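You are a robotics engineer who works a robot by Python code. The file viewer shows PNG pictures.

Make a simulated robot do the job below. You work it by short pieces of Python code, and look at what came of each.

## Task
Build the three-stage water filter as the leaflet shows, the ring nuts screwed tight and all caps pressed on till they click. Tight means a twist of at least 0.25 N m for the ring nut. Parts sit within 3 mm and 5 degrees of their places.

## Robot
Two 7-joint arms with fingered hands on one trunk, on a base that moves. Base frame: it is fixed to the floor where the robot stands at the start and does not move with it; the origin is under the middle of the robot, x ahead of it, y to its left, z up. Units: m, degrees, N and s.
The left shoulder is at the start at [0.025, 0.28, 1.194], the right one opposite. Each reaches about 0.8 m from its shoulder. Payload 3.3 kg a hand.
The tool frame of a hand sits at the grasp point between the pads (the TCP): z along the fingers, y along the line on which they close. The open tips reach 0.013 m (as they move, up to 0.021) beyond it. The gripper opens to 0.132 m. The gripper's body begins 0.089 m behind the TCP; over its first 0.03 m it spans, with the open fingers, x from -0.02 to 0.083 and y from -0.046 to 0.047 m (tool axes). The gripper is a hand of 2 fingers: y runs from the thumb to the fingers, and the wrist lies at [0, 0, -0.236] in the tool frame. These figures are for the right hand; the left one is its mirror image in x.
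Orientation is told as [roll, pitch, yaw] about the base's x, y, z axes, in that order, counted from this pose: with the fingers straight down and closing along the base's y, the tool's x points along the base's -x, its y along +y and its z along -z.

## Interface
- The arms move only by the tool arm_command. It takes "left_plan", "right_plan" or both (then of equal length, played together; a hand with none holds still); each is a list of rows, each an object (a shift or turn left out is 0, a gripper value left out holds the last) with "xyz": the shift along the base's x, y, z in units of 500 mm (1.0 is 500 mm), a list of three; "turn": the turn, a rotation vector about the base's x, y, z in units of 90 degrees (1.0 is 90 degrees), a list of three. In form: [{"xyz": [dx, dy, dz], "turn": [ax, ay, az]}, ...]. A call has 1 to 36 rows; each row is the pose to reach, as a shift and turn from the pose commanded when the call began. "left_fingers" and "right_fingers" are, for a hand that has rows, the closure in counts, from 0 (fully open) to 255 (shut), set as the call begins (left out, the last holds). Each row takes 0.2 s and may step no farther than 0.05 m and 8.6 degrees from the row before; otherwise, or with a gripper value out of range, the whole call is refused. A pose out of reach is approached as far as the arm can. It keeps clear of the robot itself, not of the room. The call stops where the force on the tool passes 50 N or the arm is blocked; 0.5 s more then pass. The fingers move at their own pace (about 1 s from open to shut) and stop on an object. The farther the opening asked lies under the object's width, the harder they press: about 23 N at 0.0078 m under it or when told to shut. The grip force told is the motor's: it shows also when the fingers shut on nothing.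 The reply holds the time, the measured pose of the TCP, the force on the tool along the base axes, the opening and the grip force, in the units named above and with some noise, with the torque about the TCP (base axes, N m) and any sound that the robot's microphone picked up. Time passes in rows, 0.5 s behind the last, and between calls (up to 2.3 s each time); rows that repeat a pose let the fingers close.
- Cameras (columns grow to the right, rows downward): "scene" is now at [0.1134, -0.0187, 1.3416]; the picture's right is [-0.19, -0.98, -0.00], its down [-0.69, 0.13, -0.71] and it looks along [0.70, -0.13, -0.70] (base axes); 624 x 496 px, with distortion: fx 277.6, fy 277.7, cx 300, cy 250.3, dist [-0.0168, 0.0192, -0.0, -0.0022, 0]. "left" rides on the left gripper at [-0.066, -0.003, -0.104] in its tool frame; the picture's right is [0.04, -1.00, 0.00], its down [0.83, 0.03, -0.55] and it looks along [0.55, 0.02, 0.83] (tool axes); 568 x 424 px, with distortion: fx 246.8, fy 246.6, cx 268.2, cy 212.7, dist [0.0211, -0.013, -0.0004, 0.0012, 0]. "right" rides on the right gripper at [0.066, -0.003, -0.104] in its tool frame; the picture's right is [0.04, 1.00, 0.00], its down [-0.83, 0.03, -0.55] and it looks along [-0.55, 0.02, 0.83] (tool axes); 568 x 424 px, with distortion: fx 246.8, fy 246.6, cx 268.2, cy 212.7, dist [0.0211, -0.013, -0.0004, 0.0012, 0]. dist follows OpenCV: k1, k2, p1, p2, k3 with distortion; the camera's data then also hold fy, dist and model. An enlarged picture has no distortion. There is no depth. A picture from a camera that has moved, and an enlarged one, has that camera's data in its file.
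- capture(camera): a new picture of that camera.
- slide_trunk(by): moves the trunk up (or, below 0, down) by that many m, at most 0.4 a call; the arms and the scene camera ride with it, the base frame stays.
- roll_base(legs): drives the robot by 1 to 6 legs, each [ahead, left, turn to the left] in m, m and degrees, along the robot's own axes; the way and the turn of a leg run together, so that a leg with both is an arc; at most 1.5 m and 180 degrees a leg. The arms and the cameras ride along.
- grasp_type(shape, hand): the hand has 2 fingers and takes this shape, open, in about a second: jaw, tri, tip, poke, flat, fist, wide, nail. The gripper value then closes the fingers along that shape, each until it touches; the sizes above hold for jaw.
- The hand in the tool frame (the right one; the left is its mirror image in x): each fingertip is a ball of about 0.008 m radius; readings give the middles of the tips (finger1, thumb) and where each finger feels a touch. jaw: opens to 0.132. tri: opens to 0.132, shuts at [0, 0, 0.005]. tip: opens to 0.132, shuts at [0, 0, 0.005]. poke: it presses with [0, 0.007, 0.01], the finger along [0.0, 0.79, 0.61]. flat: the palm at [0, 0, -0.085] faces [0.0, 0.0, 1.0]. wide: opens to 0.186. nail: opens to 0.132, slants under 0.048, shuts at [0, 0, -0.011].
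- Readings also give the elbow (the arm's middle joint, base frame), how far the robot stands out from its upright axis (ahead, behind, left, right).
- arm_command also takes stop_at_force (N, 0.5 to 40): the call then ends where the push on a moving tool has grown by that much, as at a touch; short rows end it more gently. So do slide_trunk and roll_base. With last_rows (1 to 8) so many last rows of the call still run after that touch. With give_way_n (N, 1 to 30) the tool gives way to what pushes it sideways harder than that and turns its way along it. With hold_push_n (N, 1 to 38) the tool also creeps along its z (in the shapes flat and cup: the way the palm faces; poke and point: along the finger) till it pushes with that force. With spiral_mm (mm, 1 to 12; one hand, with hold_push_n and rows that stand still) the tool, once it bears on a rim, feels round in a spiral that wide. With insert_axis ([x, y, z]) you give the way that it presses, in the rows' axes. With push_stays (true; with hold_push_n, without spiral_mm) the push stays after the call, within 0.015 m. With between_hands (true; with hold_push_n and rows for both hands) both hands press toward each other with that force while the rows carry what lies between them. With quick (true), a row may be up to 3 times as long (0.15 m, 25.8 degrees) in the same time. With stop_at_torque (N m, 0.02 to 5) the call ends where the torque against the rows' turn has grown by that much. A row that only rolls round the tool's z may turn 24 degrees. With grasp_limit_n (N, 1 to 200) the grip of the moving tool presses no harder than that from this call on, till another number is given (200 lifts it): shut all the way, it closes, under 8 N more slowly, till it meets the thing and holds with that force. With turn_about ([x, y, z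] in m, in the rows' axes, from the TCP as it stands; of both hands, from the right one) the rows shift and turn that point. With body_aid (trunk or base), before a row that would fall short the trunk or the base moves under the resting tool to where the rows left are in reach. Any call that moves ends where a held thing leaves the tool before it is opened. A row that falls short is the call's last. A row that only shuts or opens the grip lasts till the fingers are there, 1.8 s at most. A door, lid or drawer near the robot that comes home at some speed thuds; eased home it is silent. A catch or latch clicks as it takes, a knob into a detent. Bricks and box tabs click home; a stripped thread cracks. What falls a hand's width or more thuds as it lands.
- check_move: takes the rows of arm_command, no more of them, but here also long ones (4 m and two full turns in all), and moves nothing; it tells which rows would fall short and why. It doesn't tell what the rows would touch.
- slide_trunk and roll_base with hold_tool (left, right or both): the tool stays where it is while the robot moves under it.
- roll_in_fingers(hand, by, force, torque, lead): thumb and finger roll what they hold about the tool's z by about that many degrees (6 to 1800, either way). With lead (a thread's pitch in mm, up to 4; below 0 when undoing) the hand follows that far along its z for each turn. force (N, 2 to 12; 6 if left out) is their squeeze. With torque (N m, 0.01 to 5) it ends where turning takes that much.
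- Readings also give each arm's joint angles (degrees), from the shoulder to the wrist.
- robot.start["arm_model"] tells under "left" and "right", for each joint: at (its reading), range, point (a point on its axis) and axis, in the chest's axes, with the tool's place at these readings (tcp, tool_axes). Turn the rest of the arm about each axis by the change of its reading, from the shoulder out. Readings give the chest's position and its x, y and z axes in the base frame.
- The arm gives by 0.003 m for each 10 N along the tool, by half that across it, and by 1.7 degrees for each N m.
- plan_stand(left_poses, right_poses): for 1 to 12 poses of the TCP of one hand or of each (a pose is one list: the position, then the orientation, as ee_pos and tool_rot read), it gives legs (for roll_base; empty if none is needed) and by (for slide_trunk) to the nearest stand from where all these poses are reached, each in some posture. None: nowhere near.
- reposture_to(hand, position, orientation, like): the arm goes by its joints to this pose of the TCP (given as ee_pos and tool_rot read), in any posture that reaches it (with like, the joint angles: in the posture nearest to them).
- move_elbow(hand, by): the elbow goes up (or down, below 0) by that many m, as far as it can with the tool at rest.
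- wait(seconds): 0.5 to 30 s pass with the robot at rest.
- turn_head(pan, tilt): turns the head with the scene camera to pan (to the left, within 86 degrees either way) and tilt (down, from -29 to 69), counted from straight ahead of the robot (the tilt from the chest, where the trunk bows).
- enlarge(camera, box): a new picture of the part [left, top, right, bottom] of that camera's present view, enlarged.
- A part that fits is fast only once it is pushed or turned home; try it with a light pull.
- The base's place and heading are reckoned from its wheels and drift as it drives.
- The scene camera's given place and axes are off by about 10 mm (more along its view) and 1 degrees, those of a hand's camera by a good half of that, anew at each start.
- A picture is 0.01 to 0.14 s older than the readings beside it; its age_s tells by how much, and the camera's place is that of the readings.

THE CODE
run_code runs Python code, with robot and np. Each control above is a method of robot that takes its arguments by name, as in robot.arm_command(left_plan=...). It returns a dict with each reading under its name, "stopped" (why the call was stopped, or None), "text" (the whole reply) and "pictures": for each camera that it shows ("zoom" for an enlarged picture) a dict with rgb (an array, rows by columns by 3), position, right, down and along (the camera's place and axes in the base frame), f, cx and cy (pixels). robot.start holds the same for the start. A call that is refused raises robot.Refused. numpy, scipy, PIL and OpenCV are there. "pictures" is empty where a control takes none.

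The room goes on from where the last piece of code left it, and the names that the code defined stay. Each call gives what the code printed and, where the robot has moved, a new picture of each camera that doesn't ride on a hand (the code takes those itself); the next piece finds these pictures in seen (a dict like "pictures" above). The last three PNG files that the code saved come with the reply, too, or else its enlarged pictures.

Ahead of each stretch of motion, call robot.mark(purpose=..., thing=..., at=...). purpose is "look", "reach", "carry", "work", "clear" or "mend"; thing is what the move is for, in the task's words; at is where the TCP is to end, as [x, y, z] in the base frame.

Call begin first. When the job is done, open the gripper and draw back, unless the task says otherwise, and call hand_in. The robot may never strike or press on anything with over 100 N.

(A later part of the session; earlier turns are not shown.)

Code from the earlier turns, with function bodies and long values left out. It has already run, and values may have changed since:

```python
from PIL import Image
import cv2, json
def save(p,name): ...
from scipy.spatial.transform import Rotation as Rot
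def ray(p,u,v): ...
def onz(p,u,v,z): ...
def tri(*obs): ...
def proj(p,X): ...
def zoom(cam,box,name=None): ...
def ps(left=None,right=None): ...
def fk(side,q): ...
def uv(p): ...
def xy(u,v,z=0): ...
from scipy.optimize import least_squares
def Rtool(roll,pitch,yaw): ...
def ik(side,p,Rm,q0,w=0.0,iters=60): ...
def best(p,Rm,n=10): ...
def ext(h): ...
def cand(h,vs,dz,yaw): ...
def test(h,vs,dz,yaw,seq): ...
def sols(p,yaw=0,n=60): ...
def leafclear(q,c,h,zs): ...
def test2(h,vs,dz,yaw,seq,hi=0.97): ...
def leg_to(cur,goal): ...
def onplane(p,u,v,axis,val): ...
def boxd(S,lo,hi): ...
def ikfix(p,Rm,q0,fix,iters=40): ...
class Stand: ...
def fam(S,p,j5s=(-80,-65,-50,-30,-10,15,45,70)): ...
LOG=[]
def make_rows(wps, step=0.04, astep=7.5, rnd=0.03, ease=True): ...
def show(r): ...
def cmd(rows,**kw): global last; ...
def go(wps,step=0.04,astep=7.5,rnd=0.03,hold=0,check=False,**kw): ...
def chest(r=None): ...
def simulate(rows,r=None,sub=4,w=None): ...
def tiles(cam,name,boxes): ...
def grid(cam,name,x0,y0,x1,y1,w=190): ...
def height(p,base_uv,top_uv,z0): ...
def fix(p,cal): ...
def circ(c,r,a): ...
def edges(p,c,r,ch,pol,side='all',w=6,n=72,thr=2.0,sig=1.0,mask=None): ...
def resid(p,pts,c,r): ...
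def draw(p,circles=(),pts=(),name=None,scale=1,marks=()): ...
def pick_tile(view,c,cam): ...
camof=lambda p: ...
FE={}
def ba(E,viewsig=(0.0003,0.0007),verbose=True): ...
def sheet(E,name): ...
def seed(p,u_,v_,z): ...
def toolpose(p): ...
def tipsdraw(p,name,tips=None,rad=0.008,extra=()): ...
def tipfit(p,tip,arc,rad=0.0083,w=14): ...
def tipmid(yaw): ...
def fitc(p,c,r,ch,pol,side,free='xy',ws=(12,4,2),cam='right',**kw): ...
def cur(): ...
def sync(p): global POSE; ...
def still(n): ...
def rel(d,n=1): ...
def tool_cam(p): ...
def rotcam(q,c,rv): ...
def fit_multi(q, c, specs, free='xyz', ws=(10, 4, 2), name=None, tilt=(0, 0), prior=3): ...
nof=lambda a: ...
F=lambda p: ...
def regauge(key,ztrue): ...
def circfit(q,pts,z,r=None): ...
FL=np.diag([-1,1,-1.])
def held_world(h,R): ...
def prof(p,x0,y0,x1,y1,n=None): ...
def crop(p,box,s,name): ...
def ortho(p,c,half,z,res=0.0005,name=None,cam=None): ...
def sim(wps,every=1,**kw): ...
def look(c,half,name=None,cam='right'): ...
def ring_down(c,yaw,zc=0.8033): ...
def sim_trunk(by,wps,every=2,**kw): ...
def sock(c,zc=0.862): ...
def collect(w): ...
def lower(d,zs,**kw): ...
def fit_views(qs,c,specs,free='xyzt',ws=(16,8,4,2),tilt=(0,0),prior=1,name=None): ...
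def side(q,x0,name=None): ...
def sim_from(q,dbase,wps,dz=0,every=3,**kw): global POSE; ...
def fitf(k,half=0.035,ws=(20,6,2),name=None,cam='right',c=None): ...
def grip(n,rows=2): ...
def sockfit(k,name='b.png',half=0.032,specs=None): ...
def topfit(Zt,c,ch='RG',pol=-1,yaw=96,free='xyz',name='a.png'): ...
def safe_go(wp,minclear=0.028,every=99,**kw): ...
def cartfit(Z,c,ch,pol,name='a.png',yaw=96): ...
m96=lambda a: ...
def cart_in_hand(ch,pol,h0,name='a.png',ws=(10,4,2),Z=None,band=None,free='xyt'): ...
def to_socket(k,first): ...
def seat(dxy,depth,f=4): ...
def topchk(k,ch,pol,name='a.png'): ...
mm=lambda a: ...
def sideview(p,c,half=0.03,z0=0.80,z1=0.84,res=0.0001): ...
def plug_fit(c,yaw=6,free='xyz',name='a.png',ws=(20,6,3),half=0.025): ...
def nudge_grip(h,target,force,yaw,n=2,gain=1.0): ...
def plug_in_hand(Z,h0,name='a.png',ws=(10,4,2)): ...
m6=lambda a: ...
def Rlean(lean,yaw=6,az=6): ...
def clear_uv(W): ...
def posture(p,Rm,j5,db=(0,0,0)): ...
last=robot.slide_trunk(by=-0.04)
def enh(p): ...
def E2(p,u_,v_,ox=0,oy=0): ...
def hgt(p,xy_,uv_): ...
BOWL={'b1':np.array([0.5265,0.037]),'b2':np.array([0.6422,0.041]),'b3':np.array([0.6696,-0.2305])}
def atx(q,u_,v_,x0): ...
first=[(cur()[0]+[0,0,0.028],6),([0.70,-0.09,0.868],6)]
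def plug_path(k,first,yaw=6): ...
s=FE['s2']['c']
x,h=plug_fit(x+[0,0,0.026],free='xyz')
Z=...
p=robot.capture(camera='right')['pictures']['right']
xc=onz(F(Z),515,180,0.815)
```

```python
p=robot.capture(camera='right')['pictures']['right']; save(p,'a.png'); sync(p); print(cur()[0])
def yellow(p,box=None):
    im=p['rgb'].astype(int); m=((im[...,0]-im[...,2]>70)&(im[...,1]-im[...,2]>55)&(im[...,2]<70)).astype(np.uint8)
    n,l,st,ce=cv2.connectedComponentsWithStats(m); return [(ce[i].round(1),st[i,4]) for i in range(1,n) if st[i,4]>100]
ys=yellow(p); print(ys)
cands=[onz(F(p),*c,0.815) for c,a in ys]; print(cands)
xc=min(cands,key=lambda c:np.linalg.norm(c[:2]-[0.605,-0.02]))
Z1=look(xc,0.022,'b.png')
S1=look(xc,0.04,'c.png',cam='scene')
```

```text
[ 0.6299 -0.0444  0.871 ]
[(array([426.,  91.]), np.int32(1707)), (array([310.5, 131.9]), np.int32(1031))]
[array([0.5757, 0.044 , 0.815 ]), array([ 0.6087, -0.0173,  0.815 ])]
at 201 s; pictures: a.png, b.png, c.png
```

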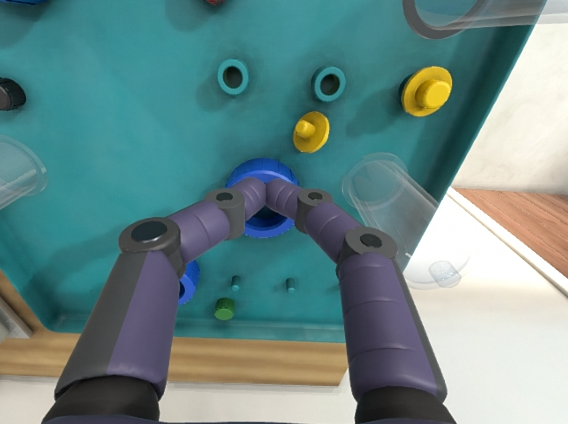

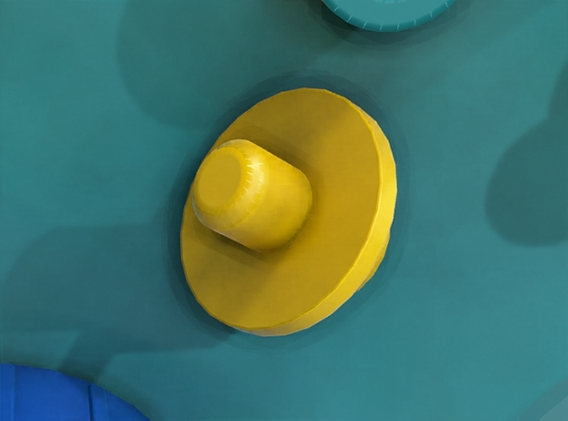

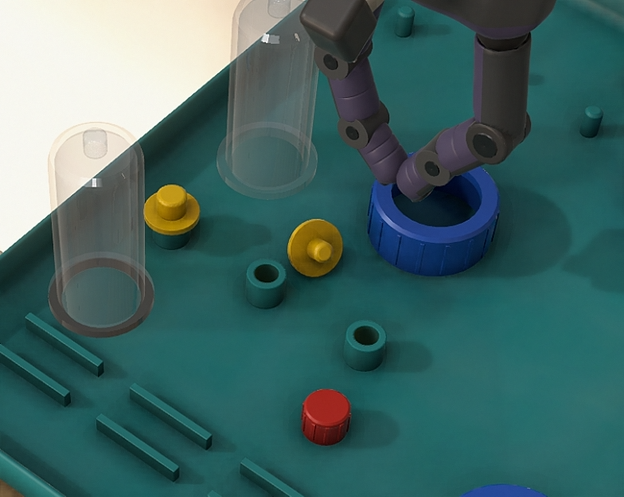

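```python
t,R=cur()
S2=look(t+[0,0,-0.005],0.02,'a.png',cam='scene')
# fit lying plug: flange stem-side face circle, stem end circle
def plug_model(x):
    c=x[:3]; az,el=np.radians(x[3:5]); a=np.array([np.cos(el)*np.cos(az),np.cos(el)*np.sin(az),np.sin(el)]) # knob direction
    e1=np.cross([0,0,1],a); e1/=np.linalg.norm(e1); e2=np.cross(a,e1); return c,a,e1,e2
def ring3(x,da,r,n=60):
    c,a,e1,e2=plug_model(x); th=np.linspace(0,2*np.pi,n); return c+a*da+r*(np.cos(th)[:,None]*e1+np.sin(th)[:,None]*e2)
def drawplug(q,x,name):
    im=np.ascontiguousarray(q['rgb'].copy())
    for da,r in [(0,0.013),(-0.003,0.013),(-0.003,0.005),(-0.014,0.0035),(0.010,0.006),(0,0.007)]:
        for u in proj(q,ring3(x,da,r)): cv2.circle(im,(int(round(u[0])),int(round(u[1]))),0,(255,0,0),-1)
    Image.fromarray(im).save(name)
q=F(Z1)
obs=[(-0.003,0.013,np.array([[300,88],[345,100],[372,135],[381,185],[372,235],[345,283],[300,318],[255,332],[215,317],[188,280],[181,240],[193,185],[225,130],[262,100]],float))]
def f(y):
    x=np.r_[y[:5]]; out=[]
    for da,r,P_ in obs:
        u=proj(q,ring3(x,da,r,720)); out+=[np.min(np.linalg.norm(u-p_,axis=1)) for p_ in P_]
    c,a,e1,e2=plug_model(x); out+=list(proj(q,c-a*0.014)[0]-[218,178])
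    out+=[(ring3(x,0,0.013)[:,2].min()-0.8043)*3000]
    return out
s_=least_squares(f,[0.609,-0.016,0.8155,62,-31],x_scale=[.001,.001,.001,3,3]); xp=s_.x; print(xp,np.round(s_.fun,1))
drawplug(q,xp,'b.png')
for r in LOG:
    if r['right_shape']=='nail': print(r['time'],np.round(r['right_ee_pos'],4),r['right_finger_gap'],r['right_finger_force'],r['right_fingertips'],r.get('right_touch'),r['right_wrist_force'])
```

```text
[  0.6098  -0.016    0.814   65.5215 -34.3077] [ 0.4  2.3  3.4  2.   0.3  0.9  1.5  0.5  1.6  0.9  0.   1.1  0.5  0.5 -3.3  1.1 -3. ]
27.2 [ 0.6717 -0.143   0.8851] 0.0624 0.2 [[-0.0001, 0.0389, -0.0016], [0.0004, -0.0405, -0.002]] None [0.0, 1.1, -0.3]
28.5 [ 0.6758 -0.1421  0.814 ] 0.0624 0.0 [[-0.0001, 0.0389, -0.0016], [0.0004, -0.0405, -0.002]] None [0.3, 0.3, -0.4]
29.7 [ 0.6758 -0.1425  0.8124] 0.0626 0.0 [[-0.0001, 0.0389, -0.0016], [0.0004, -0.0405, -0.002]] [[0.0006, 0.0382, 0.0083], [0.0011, -0.0414, 0.008]] [-0.4, 0.9, 2.7]
31.4 [ 0.6768 -0.1415  0.8111] 0.0237 0.0 [[-0.0003, 0.0169, -0.0107], [0.0, -0.022, -0.0108]] None [0.0, 0.4, 0.3]
33.1 [ 0.6742 -0.1432  0.8149] 0.0518 0.0 [[0.0002, 0.0358, -0.0084], [0.0001, -0.0347, -0.0079]] None [0.7, -0.6, 0.5]
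34.5 [ 0.6746 -0.1453  0.8051] 0.0517 0.1 [[0.0002, 0.0358, -0.0084], [0.0001, -0.0347, -0.0079]] [[-0.0003, 0.0327, 0.0008], [0.0001, -0.0308, 0.0006]] [-0.5, -0.2, 5.2]
36.7 [ 0.676  -0.1451  0.8033] 0.0408 0.0 [[-0.0002, 0.0296, -0.011], [0.0007, -0.029, -0.011]] [[0.0015, 0.0235, -0.0051], [0.0018, -0.0246, -0.0035]] [-1.1, -1.4, 3.0]
37.7 [ 0.676  -0.1451  0.8033] 0.0408 4.8 [[-0.0002, 0.0296, -0.011], [0.0007, -0.029, -0.011]] [[0.0031, 0.0247, -0.0044], [0.0016, -0.0238, -0.0041]] [-0.7, -2.3, 3.5]
38.8 [ 0.6758 -0.1438  0.8253] 0.0403 4.9 [[0.0003, 0.0282, -0.01], [0.0007, -0.029, -0.011]] [[0.0017, 0.0252, -0.0033], [0.002, -0.0237, -0.0039]] [0.1, 0.0, 0.4]
41.1 [ 0.8443 -0.3208  0.9189] 0.0403 5.0 [[0.0003, 0.0282, -0.01], [0.0007, -0.029, -0.011]] [[0.0022, 0.0242, -0.0034], [0.0017, -0.0227, -0.0039]] [-0.2, -0.5, 0.1]
42.4 [ 0.8599 -0.3816  0.9009] 0.0403 5.0 [[0.0003, 0.0282, -0.01], [0.0007, -0.029, -0.011]] [[0.0034, 0.0247, -0.0033], [0.0018, -0.0233, -0.0027]] [-1.7, 0.2, -0.8]
43.3 [ 0.8598 -0.383   0.8694] 0.0403 5.8 [[0.0003, 0.0282, -0.01], [0.0007, -0.029, -0.011]] [[0.0024, 0.0247, -0.0026], [0.0023, -0.0227, -0.003]] [-0.5, 0.3, 0.4]
44.8 [ 0.8597 -0.3816  0.8574] 0.0398 5.4 [[0.0003, 0.0282, -0.01], [0.0007, -0.029, -0.011]] [[0.0028, 0.0247, -0.0023], [0.0023, -0.023, -0.004]] [1.6, -2.0, -0.4]
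46.2 [ 0.8601 -0.3815  0.8555] 0.0391 5.0 [[0.0003, 0.0282, -0.01], [0.0007, -0.029, -0.011]] [[0.0034, 0.0258, -0.002], [0.0018, -0.0242, -0.0043]] [-0.7, -1.2, -0.6]
48.1 [ 0.8547 -0.3715  0.9048] 0.0539 0.0 [[0.0002, 0.0356, -0.0063], [0.0002, -0.0359, -0.007]] None [-0.3, 0.0, 0.1]
51.8 [ 0.8083 -0.2126  0.8282] 0.0499 0.0 [[-0.0003, 0.0332, -0.0097], [0.0, -0.0328, -0.0109]] None [0.6, 0.4, 0.5]
53.3 [ 0.8093 -0.2112  0.8131] 0.0496 0.2 [[-0.0003, 0.0332, -0.0097], [0.0003, -0.0325, -0.0095]] [None, [-0.0014, -0.0534, -0.0091]] [-2.1, -2.4, 8.7]
54.5 [ 0.7751 -0.2021  0.8057] 0.0497 0.1 [[-0.0003, 0.0332, -0.0097], [0.0003, -0.0325, -0.0095]] None [0.0, -0.1, -0.6]
56.6 [ 0.742  -0.1938  0.8017] 0.0493 0.0 [[0.0, 0.0316, -0.0103], [0.0003, -0.0325, -0.0095]] [[0.0012, 0.0277, -0.0023], [0.0015, -0.0283, -0.0017]] [0.6, 0.5, 2.8]
58.5 [ 0.7871 -0.2057  0.8035] 0.0494 0.1 [[0.0, 0.0316, -0.0103], [0.0003, -0.0325, -0.0095]] None [-0.4, 0.6, -0.6]
59.5 [ 0.7853 -0.2043  0.8031] 0.0494 0.0 [[0.0, 0.0316, -0.0103], [-0.0004, -0.0329, -0.01]] [[-0.0015, 0.0291, -0.0026], [-0.0018, -0.0278, -0.002]] [0.1, 0.2, 4.1]
60.7 [ 0.7855 -0.2047  0.8028] 0.0417 5.2 [[0.0011, 0.0291, -0.011], [0.0007, -0.0287, -0.0115]] [[0.0016, 0.0245, -0.0061], [-0.001, -0.0243, -0.0065]] [1.5, -0.2, 3.2]
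61.8 [ 0.7856 -0.2058  0.8243] 0.0414 5.5 [[0.0011, 0.0291, -0.011], [0.0007, -0.0287, -0.0115]] [[0.0023, 0.0245, -0.0045], [-0.0018, -0.023, -0.004]] [0.2, 0.1, 0.1]
66.6 [ 0.8829 -0.5562  0.8738] 0.0401 4.9 [[0.0, 0.03, -0.0101], [0.0001, -0.0281, -0.0119]] [[0.002, 0.0253, -0.0018], [-0.0021, -0.0238, -0.0039]] [0.2, -0.2, 0.8]
68.5 [ 0.8846 -0.5572  0.8541] 0.0403 5.0 [[-0.0002, 0.0294, -0.0111], [0.0004, -0.0291, -0.0112]] [[0.0018, 0.0251, -0.0035], [-0.0015, -0.0225, -0.004]] [-0.4, 0.7, 1.0]
70.3 [ 0.8838 -0.5499  0.8944] 0.0541 0.0 [[0.0006, 0.035, -0.0061], [0.0004, -0.036, -0.007]] None [0.2, 0.3, -0.2]
75.0 [ 0.4605 -0.0945  0.8301] 0.0495 0.1 [[0.0001, 0.032, -0.0101], [0.0004, -0.0343, -0.0109]] None [-0.2, -0.8, -0.8]
76.6 [ 0.4682 -0.0919  0.8063] 0.0495 0.1 [[0.0001, 0.032, -0.0101], [0.0004, -0.0343, -0.0109]] None [-0.1, -0.6, 0.0]
77.8 [ 0.4682 -0.0919  0.8074] 0.0412 5.9 [[-0.0005, 0.0283, -0.011], [0.0002, -0.03, -0.0113]] [[0.0005, 0.0234, -0.0065], [-0.0001, -0.0254, -0.0056]] [-1.0, 0.1, 1.9]
79.1 [ 0.4662 -0.0924  0.8315] 0.025 0.0 [[-0.001, 0.0182, -0.0111], [-0.0001, -0.0218, -0.0111]] None [-0.3, 0.0, -0.2]
81.4 [ 0.4521 -0.0993  0.8669] 0.0001 5.1 [[-0.0001, 0.0035, -0.0107], [0.0, -0.0086, -0.0112]] None [0.0, 0.5, -0.2]
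94.4 [ 0.5538 -0.1265  0.8279] 0.0627 0.0 [[-0.0001, 0.0391, -0.0011], [-0.0002, -0.0404, -0.0025]] None [0.0, 0.8, 0.4]
95.5 [ 0.5545 -0.1274  0.8155] 0.0627 0.1 [[-0.0001, 0.0391, -0.0011], [-0.0002, -0.0404, -0.0025]] None [-0.3, 0.6, 0.9]
98.0 [ 0.6192 -0.1463  0.8128] 0.063 0.1 [[0.0002, 0.0399, -0.0012], [-0.0002, -0.0404, -0.0025]] [[0.0002, 0.0373, 0.007], None] [-1.1, 0.5, 3.4]
99.9 [ 0.5691 -0.1302  0.8143] 0.0502 0.1 [[-0.0006, 0.0314, -0.0098], [-0.0003, -0.0331, -0.0099]] None [0.6, 0.7, -0.2]
101.1 [ 0.5676 -0.1316  0.8013] 0.0493 0.1 [[0.0006, 0.0324, -0.0107], [-0.0001, -0.0333, -0.0109]] [[-0.0001, 0.0277, -0.0016], [0.0, -0.0279, -0.0021]] [-0.3, -1.8, 5.9]
102.5 [ 0.5685 -0.132   0.8018] 0.042 4.3 [[0.0006, 0.0292, -0.0112], [0.0, -0.0289, -0.0107]] [[0.0016, 0.0252, -0.0052], [-0.0012, -0.0233, -0.0066]] [1.4, -0.4, 4.6]
103.5 [ 0.5671 -0.1308  0.8247] 0.0419 4.4 [[0.0007, 0.0301, -0.0114], [0.0001, -0.0278, -0.011]] [[0.0013, 0.0246, -0.0044], [-0.0008, -0.0231, -0.0041]] [0.0, 0.1, 0.6]
107.1 [ 0.8728 -0.4697  0.874 ] 0.0417 5.0 [[0.0007, 0.0301, -0.0114], [0.0001, -0.0278, -0.011]] [[0.0012, 0.025, -0.0028], [-0.0013, -0.023, -0.0035]] [-0.4, -0.6, 0.5]
109.3 [ 0.8722 -0.4693  0.8537] 0.0413 4.4 [[0.0007, 0.0301, -0.0114], [0.0001, -0.0278, -0.011]] [[0.0009, 0.0263, -0.0037], [-0.002, -0.0231, -0.0039]] [1.0, -1.7, 2.7]
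111.8 [ 0.8683 -0.4535  0.9009] 0.0545 0.0 [[-0.0003, 0.0355, -0.0056], [-0.0002, -0.0356, -0.0071]] None [0.4, -0.8, -0.1]
at 201 s; pictures: a.png, b.png
```

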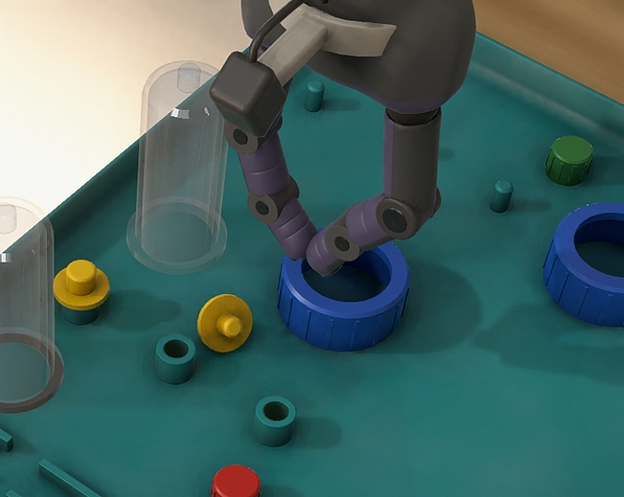

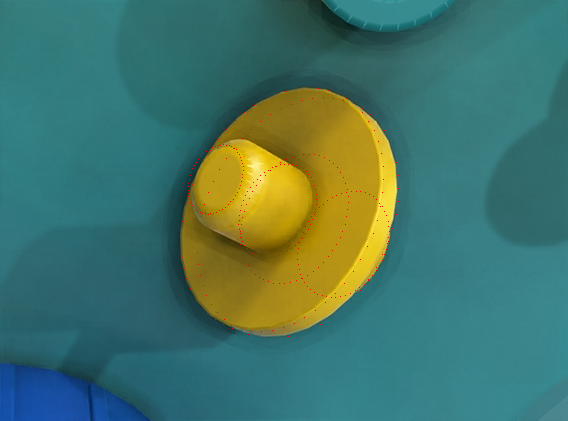

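```python
az=xp[3]; H=np.array([np.cos(np.radians(az)),np.sin(np.radians(az)),0]); Lt=np.array([-H[1],H[0],0])
c0=np.array([xp[0],xp[1],0.8043])
def PH(h,z,lat=0): return c0+H*h+Lt*lat+[0,0,z+0.005]
T=PH(0.017,0.036)
robot.mark(purpose="mend",thing="fallen yellow plug: tip it over, knob up",at=PH(-0.012,0.029).tolist())
safe_go([(T+[0.002,-0.008,0.012],az-10),(T,az)],right_fingers=239,grasp_limit_n=3,astep=12)
print(last['right_fingertips'])
Z1=look(xp[:3],0.03,'a.png'); print(cur()[0]-T)
drawplug(F(Z1),xp,'b.png')
```

```text
rows 6 min clear [0.131 0.341 0.174] err 0.0 end q [  90.   54. -113.   70.  -67.    7.   42.]
Traceback (most recent call last):
  File "code150", line 6, in <module>
    safe_go([(T+[0.002,-0.008,0.012],az-10),(T,az)],right_fingers=239,grasp_limit_n=3,astep=12)
    ~~~~~~~^^^^^^^^^^^^^^^^^^^^^^^^^^^^^^^^^^^^^^^^^^^^^^^^^^^^^^^^^^^^^^^^^^^^^^^^^^^^^^^^^^^^
  File "code110", line 9, in safe_go
    return go(wp,check=True,**kw)
  File "code22", line 48, in go
    return cmd(rows,**kw)
  File "code22", line 42, in cmd
    r=robot.arm_command(right_plan=rows,**kw); last=r; LOG.append({k:v for k,v in r.items() if k!='pictures'}); show(r); return r
Refused: row 2 steps farther than a row can; nothing moved
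at 201 s; pictures: scene
```

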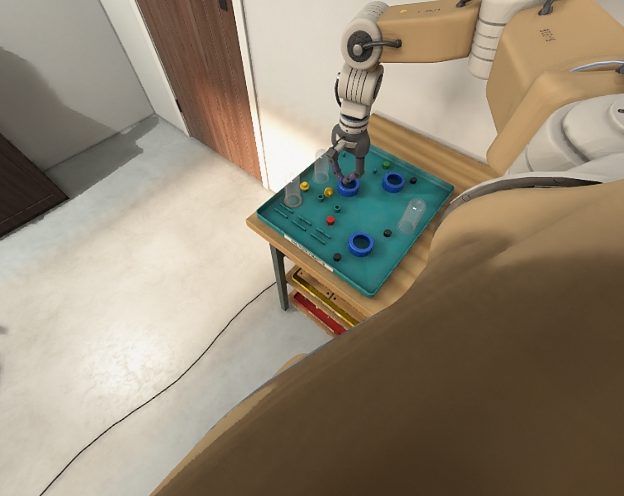

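```python
safe_go([(T+[0.002,-0.010,0.010],az-10),(T,az)],right_fingers=239,grasp_limit_n=3,astep=8.2)
print(last['right_fingertips'])
Z1=look(xp[:3],0.03,'a.png'); print(cur()[0]-T)
drawplug(F(Z1),xp,'b.png')
```

```text
rows 9 min clear [0.131 0.341 0.173] err 0.0 end q [  90.   54. -113.   70.  -67.    7.   42.]
t 203.3 pos [ 0.6173 -0.0015  0.8465] rot [0.3, 0.4, 65.6] F [-0.5, -0.3, -0.2] T [-0.02, -0.02, 0.04] gap 0.0072 gf 0.1
   q [90.4, 53.7, -113.8, 69.5, -67.1, 8.3, 42.3] elbow uv [ 0.206 -0.294  1.229] stopped None
   > right joints allow a turn about the tool's z of: [140.0, -220.0]
[[0.0, 0.0122, 0.0055], [-0.0003, -0.0125, 0.0051]]
[0.0005 0.0007 0.0012]
at 203 s; pictures: scene, a.png, b.png
```

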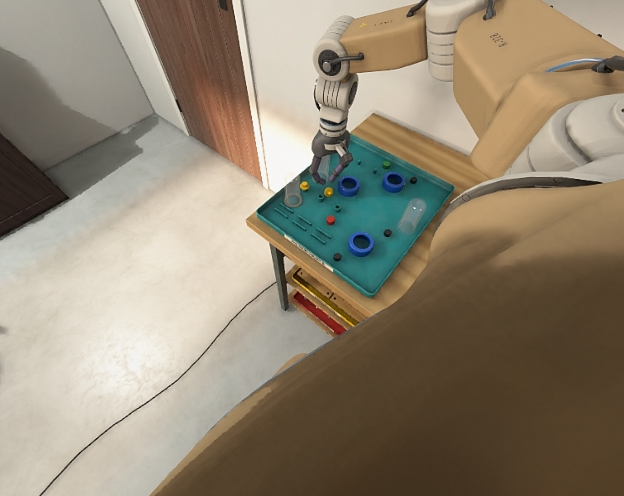

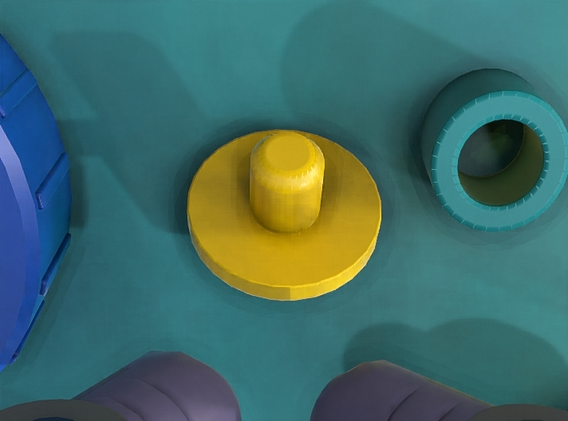

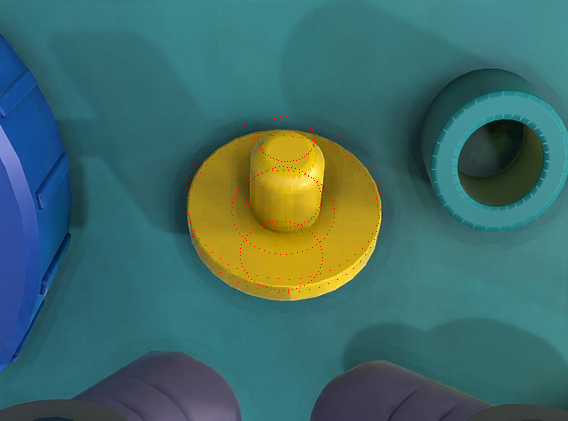

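```python
t,R=cur()
arc=[(0.017,0.028),(0.0165,0.021),(0.014,0.0185),(0.0105,0.0192),(0.0066,0.0219),(0.003,0.0237),(-0.0004,0.025),(-0.004,0.026),(-0.0072,0.0268),(-0.010,0.0278),(-0.0115,0.029)]
rows=[{'xyz':((PH(h_,z_)-t)/0.5).tolist()} for h_,z_ in arc]
cmd(rows)
Z1=look(xp[:3]-H*0.015,0.035,'a.png'); print(cur()[0]-PH(*arc[-1]))
S1=look(xp[:3]-H*0.015,0.04,'c.png',cam='scene')
```

```text
t 205.9 pos [ 0.6046 -0.0286  0.838 ] rot [0.2, 0.4, 65.5] F [-0.7, -0.4, 0.2] T [-0.01, -0.01, 0.0] gap 0.0072 gf 0.1
   q [88.9, 58.7, -111.8, 80.8, -66.6, 2.9, 47.7] elbow uv [ 0.221 -0.316  1.226] stopped None
   > right joints allow a turn about the tool's z of: [130.0, -230.0]
[-0.0006 -0.0022  0.0003]
at 206 s; pictures: scene, a.png, c.png
```

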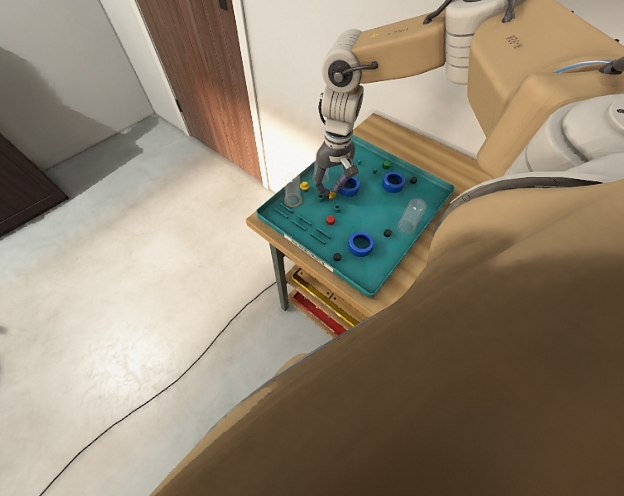

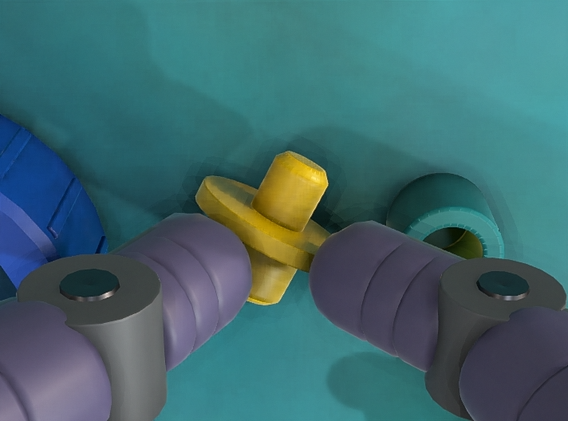

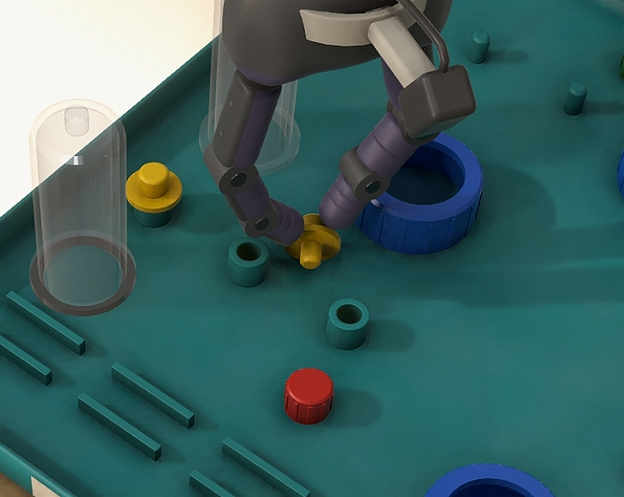

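```python
Z1=look(xp[:3]-H*0.015,0.025,'a.png')
def sil_fit(qs,x0,floor=True,name='b.png',occl=True):
    # fit plug pose to yellow silhouettes (edges against the teal tray only)
    prof=[(0.010,0.006),(0.009,0.007),(0,0.007),None,(0,0.013),(-0.003,0.013),None,(-0.003,0.0046),(-0.0128,0.0046),(-0.014,0.0034)]
    parts=[[]]
    for p_ in prof:
        if p_ is None: parts.append([])
        else: parts[-1].append(p_)
    E=[]
    for q in qs:
        im=cv2.GaussianBlur(q['rgb'],(0,0),0.8).astype(int); m=((im[...,0]-im[...,2]>25)&(im[...,1]-im[...,2]>25)&(im[...,0]>im[...,1]-8)).astype(np.uint8)
        teal=((im[...,1]-im[...,0]>22)&(im[...,2]-im[...,0]>18)&(im[...,2]<im[...,1]+25)).astype(np.uint8)
        n,l,st,ce=cv2.connectedComponentsWithStats(m); u=proj(q,x0[:3])[0]; pxs=q['f']/np.linalg.norm(x0[:3]-q['position'])
        keep=np.isin(l,[i for i in range(1,n) if st[i,4]>40 and np.linalg.norm(ce[i]-u)<0.018*pxs]).astype(np.uint8)
        cs=np.vstack([c[:,0] for c in cv2.findContours(keep,cv2.RETR_EXTERNAL,cv2.CHAIN_APPROX_NONE)[0]])
        if occl: ok=cv2.dilate(teal,np.ones((7,7),np.uint8))[cs[:,1],cs[:,0]]>0; cs=cs[ok]
        E.append(cs[::max(1,len(cs)//120)].astype(float))
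    def hulls(q,x): return [cv2.convexHull(np.vstack([proj(q,ring3(x,a,r,40)) for a,r in pt]).astype(np.float32)) for pt in parts]
    def f(x):
        out=[]
        for q,e in zip(qs,E):
            hs=hulls(q,x); out+=[max(cv2.pointPolygonTest(h_,(float(u),float(v)),True) for h_ in hs)-0.5 for u,v in e]
        if floor: out.append((min(ring3(x,a,0.013,120)[:,2].min() for a in (0,-0.003))-0.8043)*8000)
        return np.array(out)
    s_=least_squares(f,x0,x_scale=[.001,.001,.001,3,3],diff_step=None,jac=lambda x:np.stack([(f(x+d)-f(x-d))/(2*d.sum()) for d in np.diag([1e-4,1e-4,1e-4,.3,.3])],1),loss='soft_l1',f_scale=1.5)
    ims=[]
    for q,e in zip(qs,E):
        im=np.ascontiguousarray(q['rgb'].copy()); cv2.polylines(im,[h_.round().astype(np.int32) for h_ in hulls(q,s_.x)],True,(255,0,0),1)
        for u,v in e: cv2.circle(im,(int(u),int(v)),1,(0,0,255),-1)
        ims.append(cv2.resize(im,(568,421)))
    Image.fromarray(np.hstack(ims)).save(name)
    return s_.x,float(np.median(np.abs(s_.fun)))
xq,e=sil_fit([F(Z1)],np.array([0.606,-0.026,0.8164,45,30.]))
print(xq,e)
```

```text
[ 0.6078 -0.0277  0.8165 32.5716 35.2745] 1.1700792164969382
at 206 s; pictures: a.png, b.png
```

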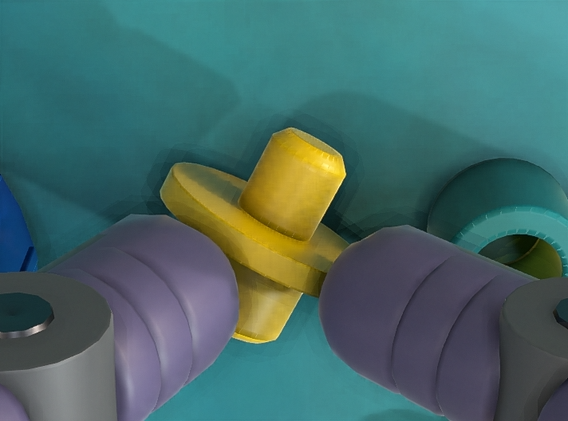

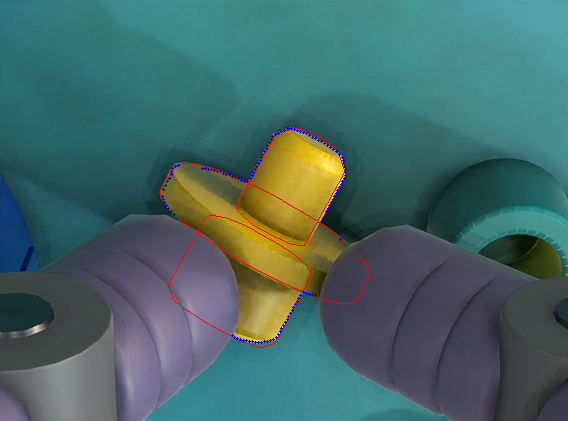

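```python
p=robot.capture(camera='right')['pictures']['right']; sync(p)
Image.fromarray(cv2.resize(p['rgb'],None,fx=2,fy=2,interpolation=cv2.INTER_CUBIC)).save('a.png')
q=F(p)
for k in ['nutB']:
    print(FE[k]); 
print(BOWL)
Zt=look(np.array([0.5827,-0.0131,0.8165]),0.025,'b.png')
```

```text
{'c': array([ 0.6625, -0.0416,  0.8279]), 'r': np.float64(0.020567896825184295), 'rk': 'nutin', 'ch': 'B', 'pol': 1, 'side': 'all', 'zk': 'nut'}
{'b1': array([0.5265, 0.037 ]), 'b2': array([0.6422, 0.041 ]), 'b3': array([ 0.6696, -0.2305])}
at 206 s; pictures: a.png, b.png
```

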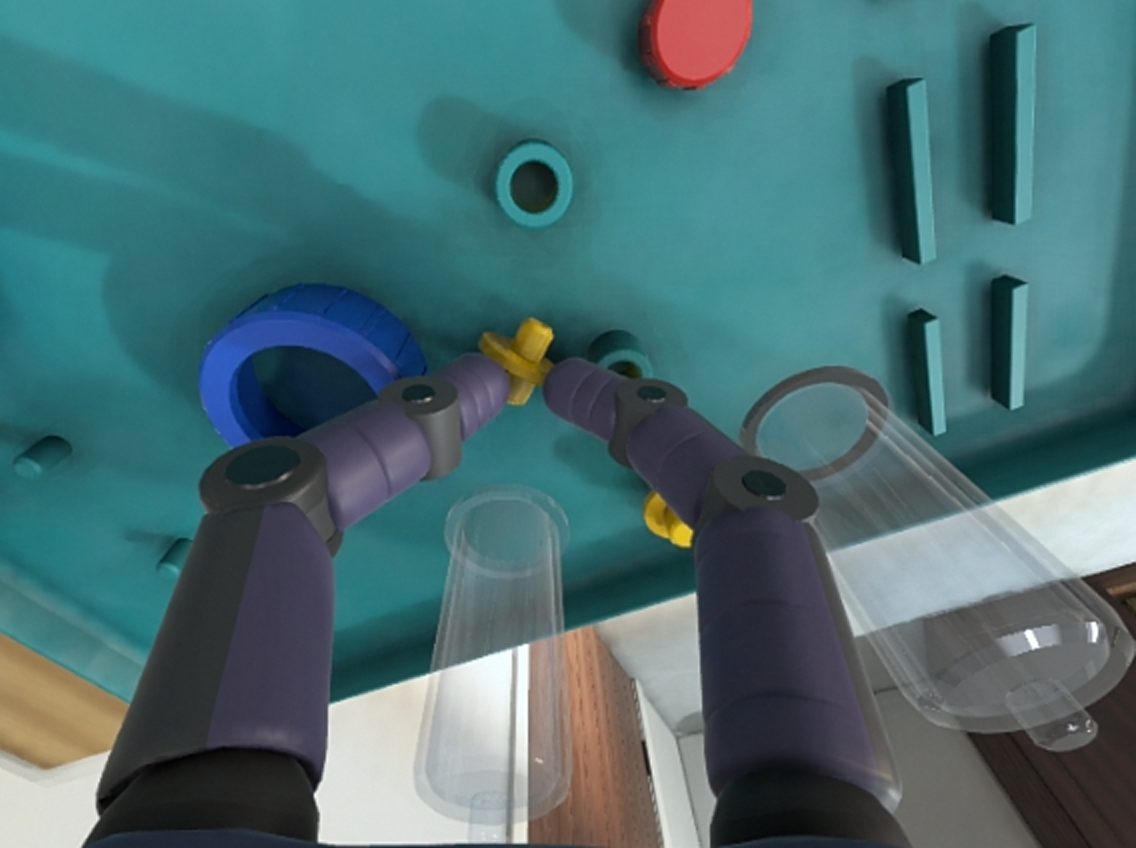

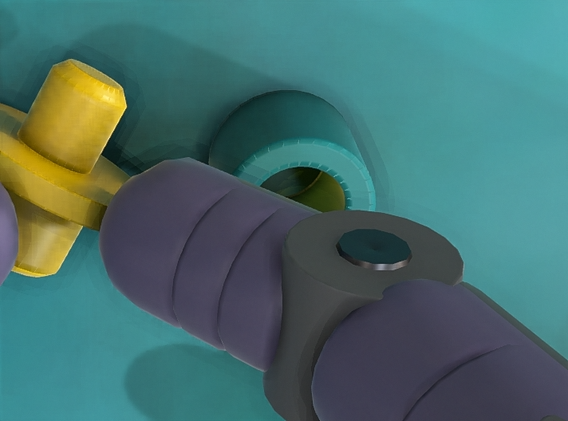

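```python
qt=tool_cam(p)
def onx(q,u,v,x):
    o,d=ray(q,u,v); return o+d*(x-o[0])/d[0]
for nm,(u,v),xx in [('t2',(420,393),-0.0105),('t1',(262,465),-0.012),('f2',(654,393),-0.0095),('f1',(765,486),-0.011)]:
    print(nm,onx(qt,(u+.5)/2-.5,(v+.5)/2-.5,xx))
# obstacles as vertical cylinders (x,y,r,top)
xn,e,n=fit_multi(q,np.array([0.586,-0.069,0.8165]),[(0,0.0087,'L',-1,'all'),(0,0.0056,'L',1,'all')],'xy',ws=(4,2,1.5),name='c.png'); print('T2',xn,e,n)
T2=xn[:3]
OB={'nutB':(0.6625,-0.0416,0.031,0.828),'T1':(0.5827,-0.0131,0.0088,0.8167),'T2':(T2[0],T2[1],0.0088,0.8167),'b2':(0.6422,0.041,0.0205,0.8935),'b2n':(0.6422,0.041,0.0055,0.902),'b1':(0.5265,0.037,0.0205,0.8935),'y0':(0.576,0.043,0.013,0.83),'red':(0.543,-0.0845,0.011,0.818),'nutC':(0.5388,-0.185,0.031,0.828),'b3':(0.6696,-0.2305,0.0205,0.902),'cap2':(0.614,-0.211,0.011,0.818),'cap3':(0.474,-0.167,0.011,0.818),'nutA':(0.7647,-0.1205,0.031,0.828)}
print(proj(q,[[0.6625,-0.0416,0.8279],[0.6422,0.041,0.8043],[0.5827,-0.0131,0.8167]])*2)
draw(q,[([0.6625,-0.0416,0.8279],0.0206),([0.6625,-0.0416,0.8265],0.031),([0.6422,0.041,0.806],0.0245),([0.5827,-0.0131,0.8167],0.0088),(T2,0.0088)],name='a.png',scale=2);
```

```text
t2 [-0.0105 -0.0221  0.0174]
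t1 [-0.012  -0.0416  0.0444]
f2 [-0.0095  0.028   0.012 ]
f1 [-0.011   0.0395  0.0443]
T2 [ 0.5858 -0.0694  0.8165  0.      0.    ] 0.29889332702544624 144
[[315.6953 409.2291]
 [507.2252 526.3849]
 [615.7205 378.2046]]
at 206 s; pictures: c.png, a.png
```

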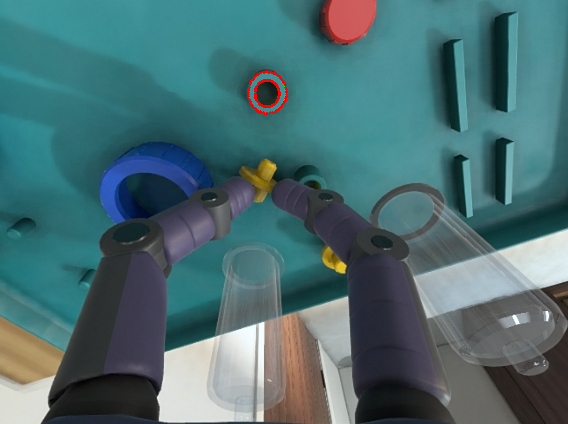

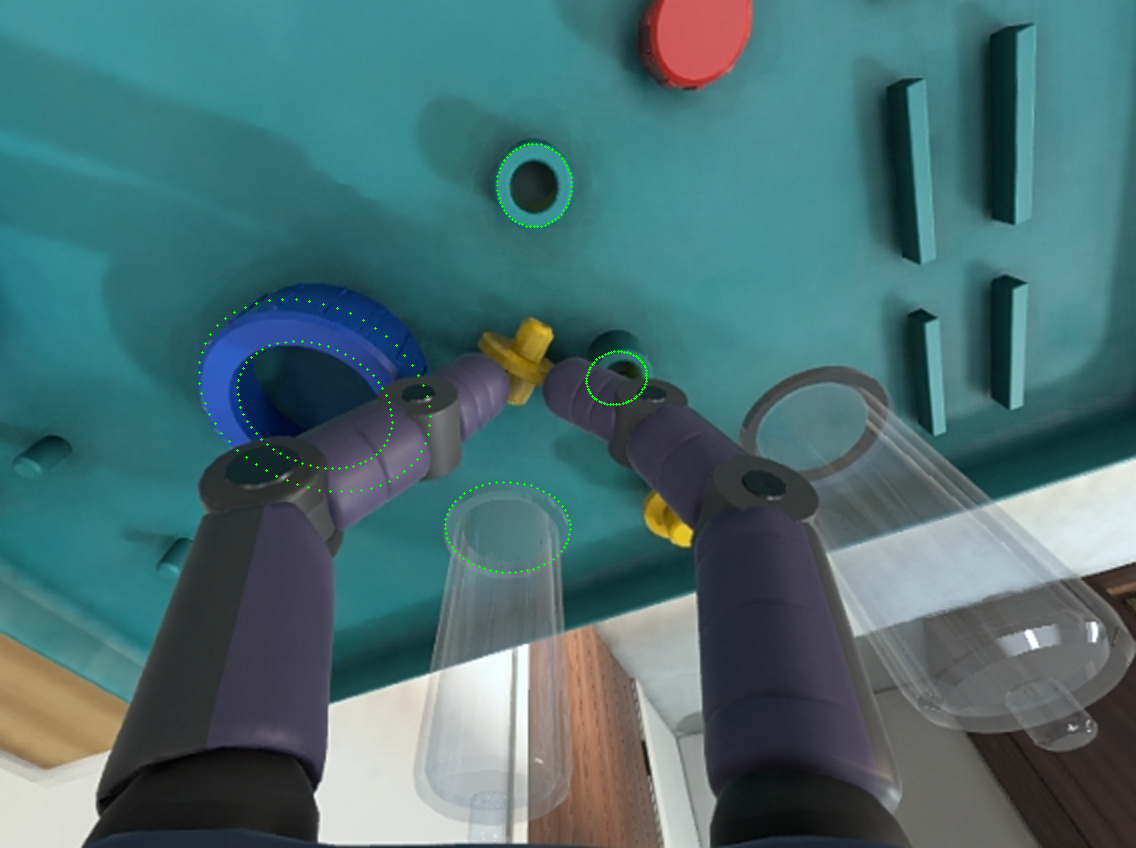

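```python
def hand_pts(b=0.018):
    d=b-0.0123; S=[]
    for ch in ([(0,-0.0123-d,-0.005,0.008),(0,-0.0221-0.85*d,0.0174,0.0092),(0,-0.0416-0.5*d,0.0444,0.012),(0,-0.033,0.089,0.013)],
               [(0,0.0123+d,-0.005,0.008),(0,0.028+0.85*d,0.012,0.009),(0,0.0395+0.5*d,0.0443,0.011),(0,0.033,0.089,0.012)]):
        ch=np.array(ch)
        for i in range(3): S+=list(np.linspace(ch[i],ch[i+1],8))
    S+=[(0,-0.0123-d+0.001,-0.015,0.002),(0,0.0123+d-0.002,-0.013,0.002)]
    for x_ in (-0.008,0.008):
        for y_ in np.linspace(-0.033,0.033,5):
            for z_ in (0.103,0.125,0.15): S.append((x_,y_,z_,0.015))
    S+=[(-0.066,0,0.106,0.02),(-0.045,0,0.125,0.012)]
    return np.array(S)
def hand_clear(T,Rm,b=0.018,ob=None):
    S=hand_pts(b); W=T+S[:,:3]@(Rm@FL).T; out={'floor':(W[:,2]-S[:,3]).min()-0.8043}
    for k,(x_,y_,r_,top) in (ob or OB).items():
        dr=np.hypot(W[:,0]-x_,W[:,1]-y_)-r_; dz=W[:,2]-top
        out[k]=(np.hypot(np.maximum(dr,0),np.maximum(dz,0))+np.minimum(np.maximum(dr,dz),0)-S[:,3]).min()
    return {k:round(float(v),4) for k,v in out.items() if v<0.015}
c_,a_,e1,e2=plug_model(xq); Pp=c_+a_*0.0085
def pinch_pose(lam,phi):
    Rm=Rot.from_rotvec(a_*np.radians(phi)).as_matrix()@Rot.from_rotvec(e1*np.radians(lam)).as_matrix()@Rtool(0,0,xq[3])
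    return Pp-Rm@FL@np.array([0.0005,0.0003,-0.005]),Rm
for lam in (0,10,15,20,25,30):
    for phi in (-10,0,10):
        T,Rm=pinch_pose(lam,phi); print(lam,phi,(-Rm[:,2]).round(2),hand_clear(T,Rm,0.0175))
for lam in (15,20,25):
    T,Rm=pinch_pose(lam,0); o=simulate(make_rows([(T,Rm)])); print(lam,o[-1][0].round(0),o[-1][1],o[-1][2].round(3),robot.check_move(right_plan=make_rows([(T,Rm)]))['text'].split('\n')[0])
```

```text
0 -10 [-0.07  0.12  0.99] {'floor': 0.005, 'nutB': 0.0017, 'T1': 0.0064}
0 0 [-0. -0.  1.] {'floor': 0.0051, 'nutB': -0.0013, 'T1': 0.0056}
0 10 [ 0.08 -0.12  0.99] {'floor': 0.0028, 'nutB': -0.0045, 'T1': 0.0054}
10 -10 [0.09 0.2  0.98] {'floor': 0.0052, 'nutB': 0.0007, 'T1': 0.0066, 'b2': 0.0096}
10 0 [0.15 0.09 0.98] {'floor': 0.0053, 'nutB': -0.0026, 'T1': 0.0056, 'b2': 0.0146}
10 10 [ 0.22 -0.01  0.98] {'floor': 0.003, 'nutB': -0.0057, 'T1': 0.0054}
15 -10 [0.16 0.24 0.96] {'floor': 0.0054, 'nutB': 0.0002, 'T1': 0.0066, 'b2': 0.0026, 'b2n': 0.0071}
15 0 [0.22 0.14 0.97] {'floor': 0.0056, 'nutB': -0.0032, 'T1': 0.0057, 'b2': 0.0076, 'b2n': 0.014}
15 10 [0.28 0.05 0.96] {'floor': 0.0033, 'nutB': -0.0063, 'T1': 0.0055, 'b2': 0.0133}
20 -10 [0.24 0.27 0.93] {'floor': 0.0057, 'nutB': -0.0003, 'T1': 0.0067, 'b2': -0.0046, 'b2n': -0.0007}
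20 0 [0.29 0.18 0.94] {'floor': 0.0059, 'nutB': -0.0039, 'T1': 0.0057, 'b2': 0.0006, 'b2n': 0.0063}
20 10 [0.35 0.1  0.93] {'floor': 0.0036, 'nutB': -0.0069, 'T1': 0.0055, 'b2': 0.0069, 'b2n': 0.0142}
25 -10 [0.31 0.3  0.9 ] {'floor': 0.006, 'nutB': -0.0008, 'T1': 0.0067, 'b2': -0.0108, 'b2n': -0.0061}
25 0 [0.36 0.23 0.91] {'floor': 0.0063, 'nutB': -0.0046, 'T1': 0.0057, 'b2': -0.0065, 'b2n': -0.0004}
25 10 [0.41 0.16 0.9 ] {'floor': 0.0039, 'nutB': -0.0075, 'T1': 0.0055, 'b2': 0.0002, 'b2n': 0.007}
30 -10 [0.39 0.33 0.86] {'floor': 0.0063, 'nutB': -0.0015, 'T1': 0.0067, 'b2': -0.0172, 'b2n': -0.0109}
30 0 [0.42 0.27 0.87] {'floor': 0.0067, 'nutB': -0.0053, 'T1': 0.0057, 'b2': -0.013, 'b2n': -0.0057}
30 10 [0.46 0.21 0.86] {'floor': 0.0044, 'nutB': -0.008, 'T1': 0.0056, 'b2': -0.0067, 'b2n': 0.0008}
15 [  82.   45. -115.   41.  -73.   31.   56.] 2.765343382684989e-10 [0.185 0.339 0.199] every row is in reach
20 [  81.   35. -138.   25.  -66.   59.   56.] 6.662295810850777e-10 [0.219 0.339 0.21 ] every row is in reach
25 [  83.   37. -145.   32.  -55.   65.   65.] 0.007506822633810623 [0.206 0.339 0.209] right hand would fall short: row 6, 7 (row 6: joint 3 at its end (1 is at the shoulder); short by 0.002 m and 3.0 degrees; another posture of the arm reaches the last pose; with body_aid the robot looks for a place from which the rows are in reach)
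at 206 s; pictures: scene
```

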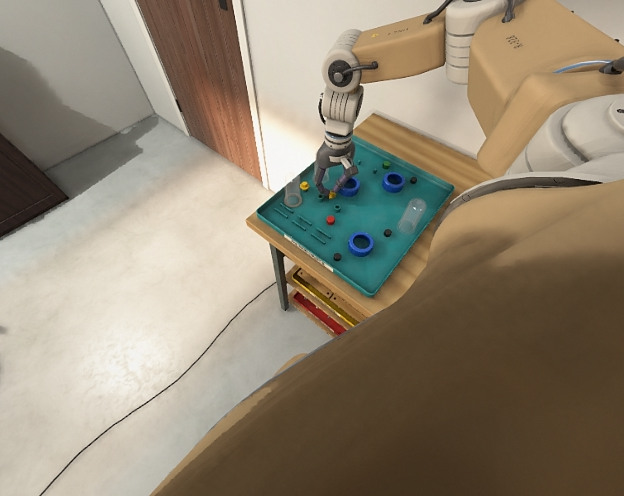

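```python
T,Rm=pinch_pose(12,-10)
# upright pose over holder T2
rv=np.cross(a_,[0,0,1]); rv=rv/np.linalg.norm(rv)*np.arccos(a_[2])
for dy in (0,15,30):
    Ru=Rot.from_euler('z',dy,degrees=True).as_matrix()@Rot.from_rotvec(rv).as_matrix()@Rm
    Tu=T2+[0,0,0.003+0.0085]-Ru@FL@np.array([0.0005,0.0003,-0.005])
    rows=make_rows([(T,Rm),(T+[0,0,0.025],Rm),(Tu+[0,0,0.02],Ru),(Tu,Ru)]); o=simulate(rows)
    print(dy,(-Ru[:,2]).round(2),hand_clear(Tu,Ru,0.0205,{k:v for k,v in OB.items() if k!='T2'}),o[-1][0].round(0),round(max(a[1] for a in o),4),np.min([a[2] for a in o],0).round(3),robot.check_move(right_plan=rows)['text'].split('\n')[0])
pre=T+a_*0.004+np.array([0,0,0.017])
print(hand_clear(pre,Rm,0.018))
t,R=cur()
robot.mark(purpose="mend",thing="fallen yellow plug: pinch its knob",at=T.tolist())
safe_go([(t+[0.002,0.001,0.012],R),(pre,Rm)],right_fingers=216,astep=8,rnd=0.01)
print(last['right_fingertips'])
Z1=look(xq[:3],0.025,'a.png')
xq2,e=sil_fit([F(Z1)],xq); print(xq2,e,cur()[0]-pre)
```

```text
0 [-0.63 -0.26  0.73] {'floor': 0.014} [  92.   23. -147.  110.  -77.  -34.  165.] 0.0047 [0.14  0.339 0.184] every row is in reach
15 [-0.54 -0.41  0.73] {'floor': 0.014} [  89.   35. -143.  117.  -77.  -53.  148.] 0.0093 [0.14  0.339 0.179] every row is in reach
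30 [-0.41 -0.54  0.73] {'floor': 0.014} [  77.   58. -125.  123.  -65.  -72.  106.] 0.0 [0.136 0.339 0.165] every row is in reach
{'nutB': 0.0086, 'b2': 0.0079}
rows 7 min clear [0.138 0.339 0.184] err 0.0 end q [  87.   38. -123.   38.  -77.   32.   65.]
t 208.5 pos [ 0.6189 -0.0208  0.8453] rot [-8.3, 11.3, 25.5] F [0.2, 0.1, 0.9] T [0.02, 0.03, 0.02] gap 0.0187 gf 0.1
   q [87.8, 38.9, -125.8, 40.4, -74.8, 33.7, 66.5] elbow uv [ 0.157 -0.239  1.212] stopped None
   > right joints allow a turn about the tool's z of: [110.0, -250.0]
[[0.0003, 0.0172, 0.0062], [0.0002, -0.0188, 0.0048]]
[ 0.6132 -0.0214  0.8133 55.1588 61.4133] 3.245213426247722 [0.0017 0.0005 0.0003]
at 209 s; pictures: scene, a.png, b.png
```

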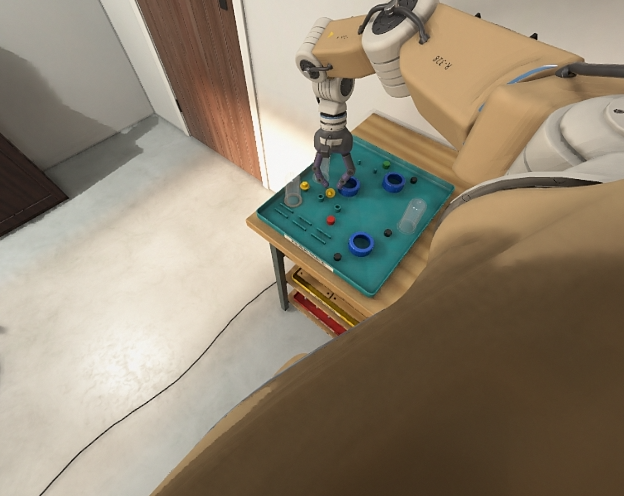

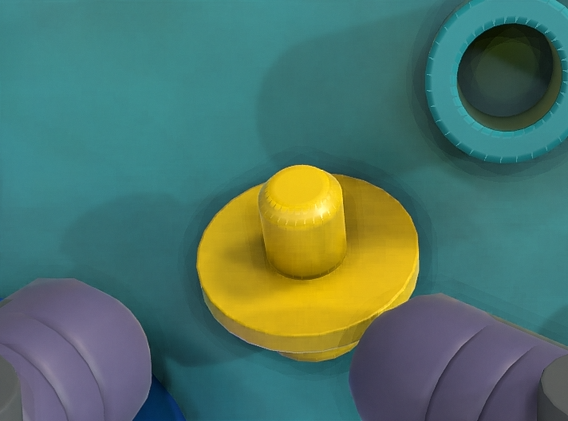

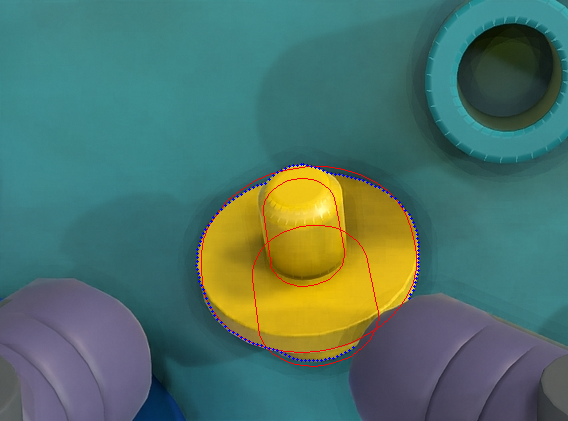

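```python
xq2,e=sil_fit([F(Z1)],np.array([0.612,-0.022,0.815,35,-34.]),name='a.png'); print(xq2,e)
im=[]
for el in (0,10,20,35):
    x_,e=sil_fit([F(p)],np.array([0.607,-0.026,0.8172,40,el*1.]),name='b.png'); print(el,x_,e)
S0=dict(S1)
for el in (10,35):
    x_,e=sil_fit([F(S1)],np.array([0.607,-0.026,0.8172,40,el*1.]),name='c.png'); print('scene',el,x_,e)
Image.fromarray(cv2.resize(S1['rgb'][180:310,240:400],None,fx=5,fy=5,interpolation=cv2.INTER_CUBIC)).save('b.png')
```

```text
[  0.6126  -0.0217   0.8145  30.1701 -36.2606] 0.8878705735140195
0 [ 0.6074 -0.0286  0.8176 35.3882 16.6333] 0.5833418664550083
10 [ 0.6074 -0.0286  0.8176 35.3882 16.6332] 0.5833429384676527
20 [ 0.6074 -0.0286  0.8176 35.3972 16.6206] 0.5833189051029612
35 [ 0.6078 -0.0281  0.817  32.4709 29.9168] 0.4885409214539266
scene 10 [ 0.6061 -0.0284  0.8175 40.6597  6.4629] 0.5854889238293752
scene 35 [ 0.6061 -0.0284  0.8175 40.6525  6.4709] 0.58716466771409
at 209 s; pictures: a.png, c.png, b.png
```

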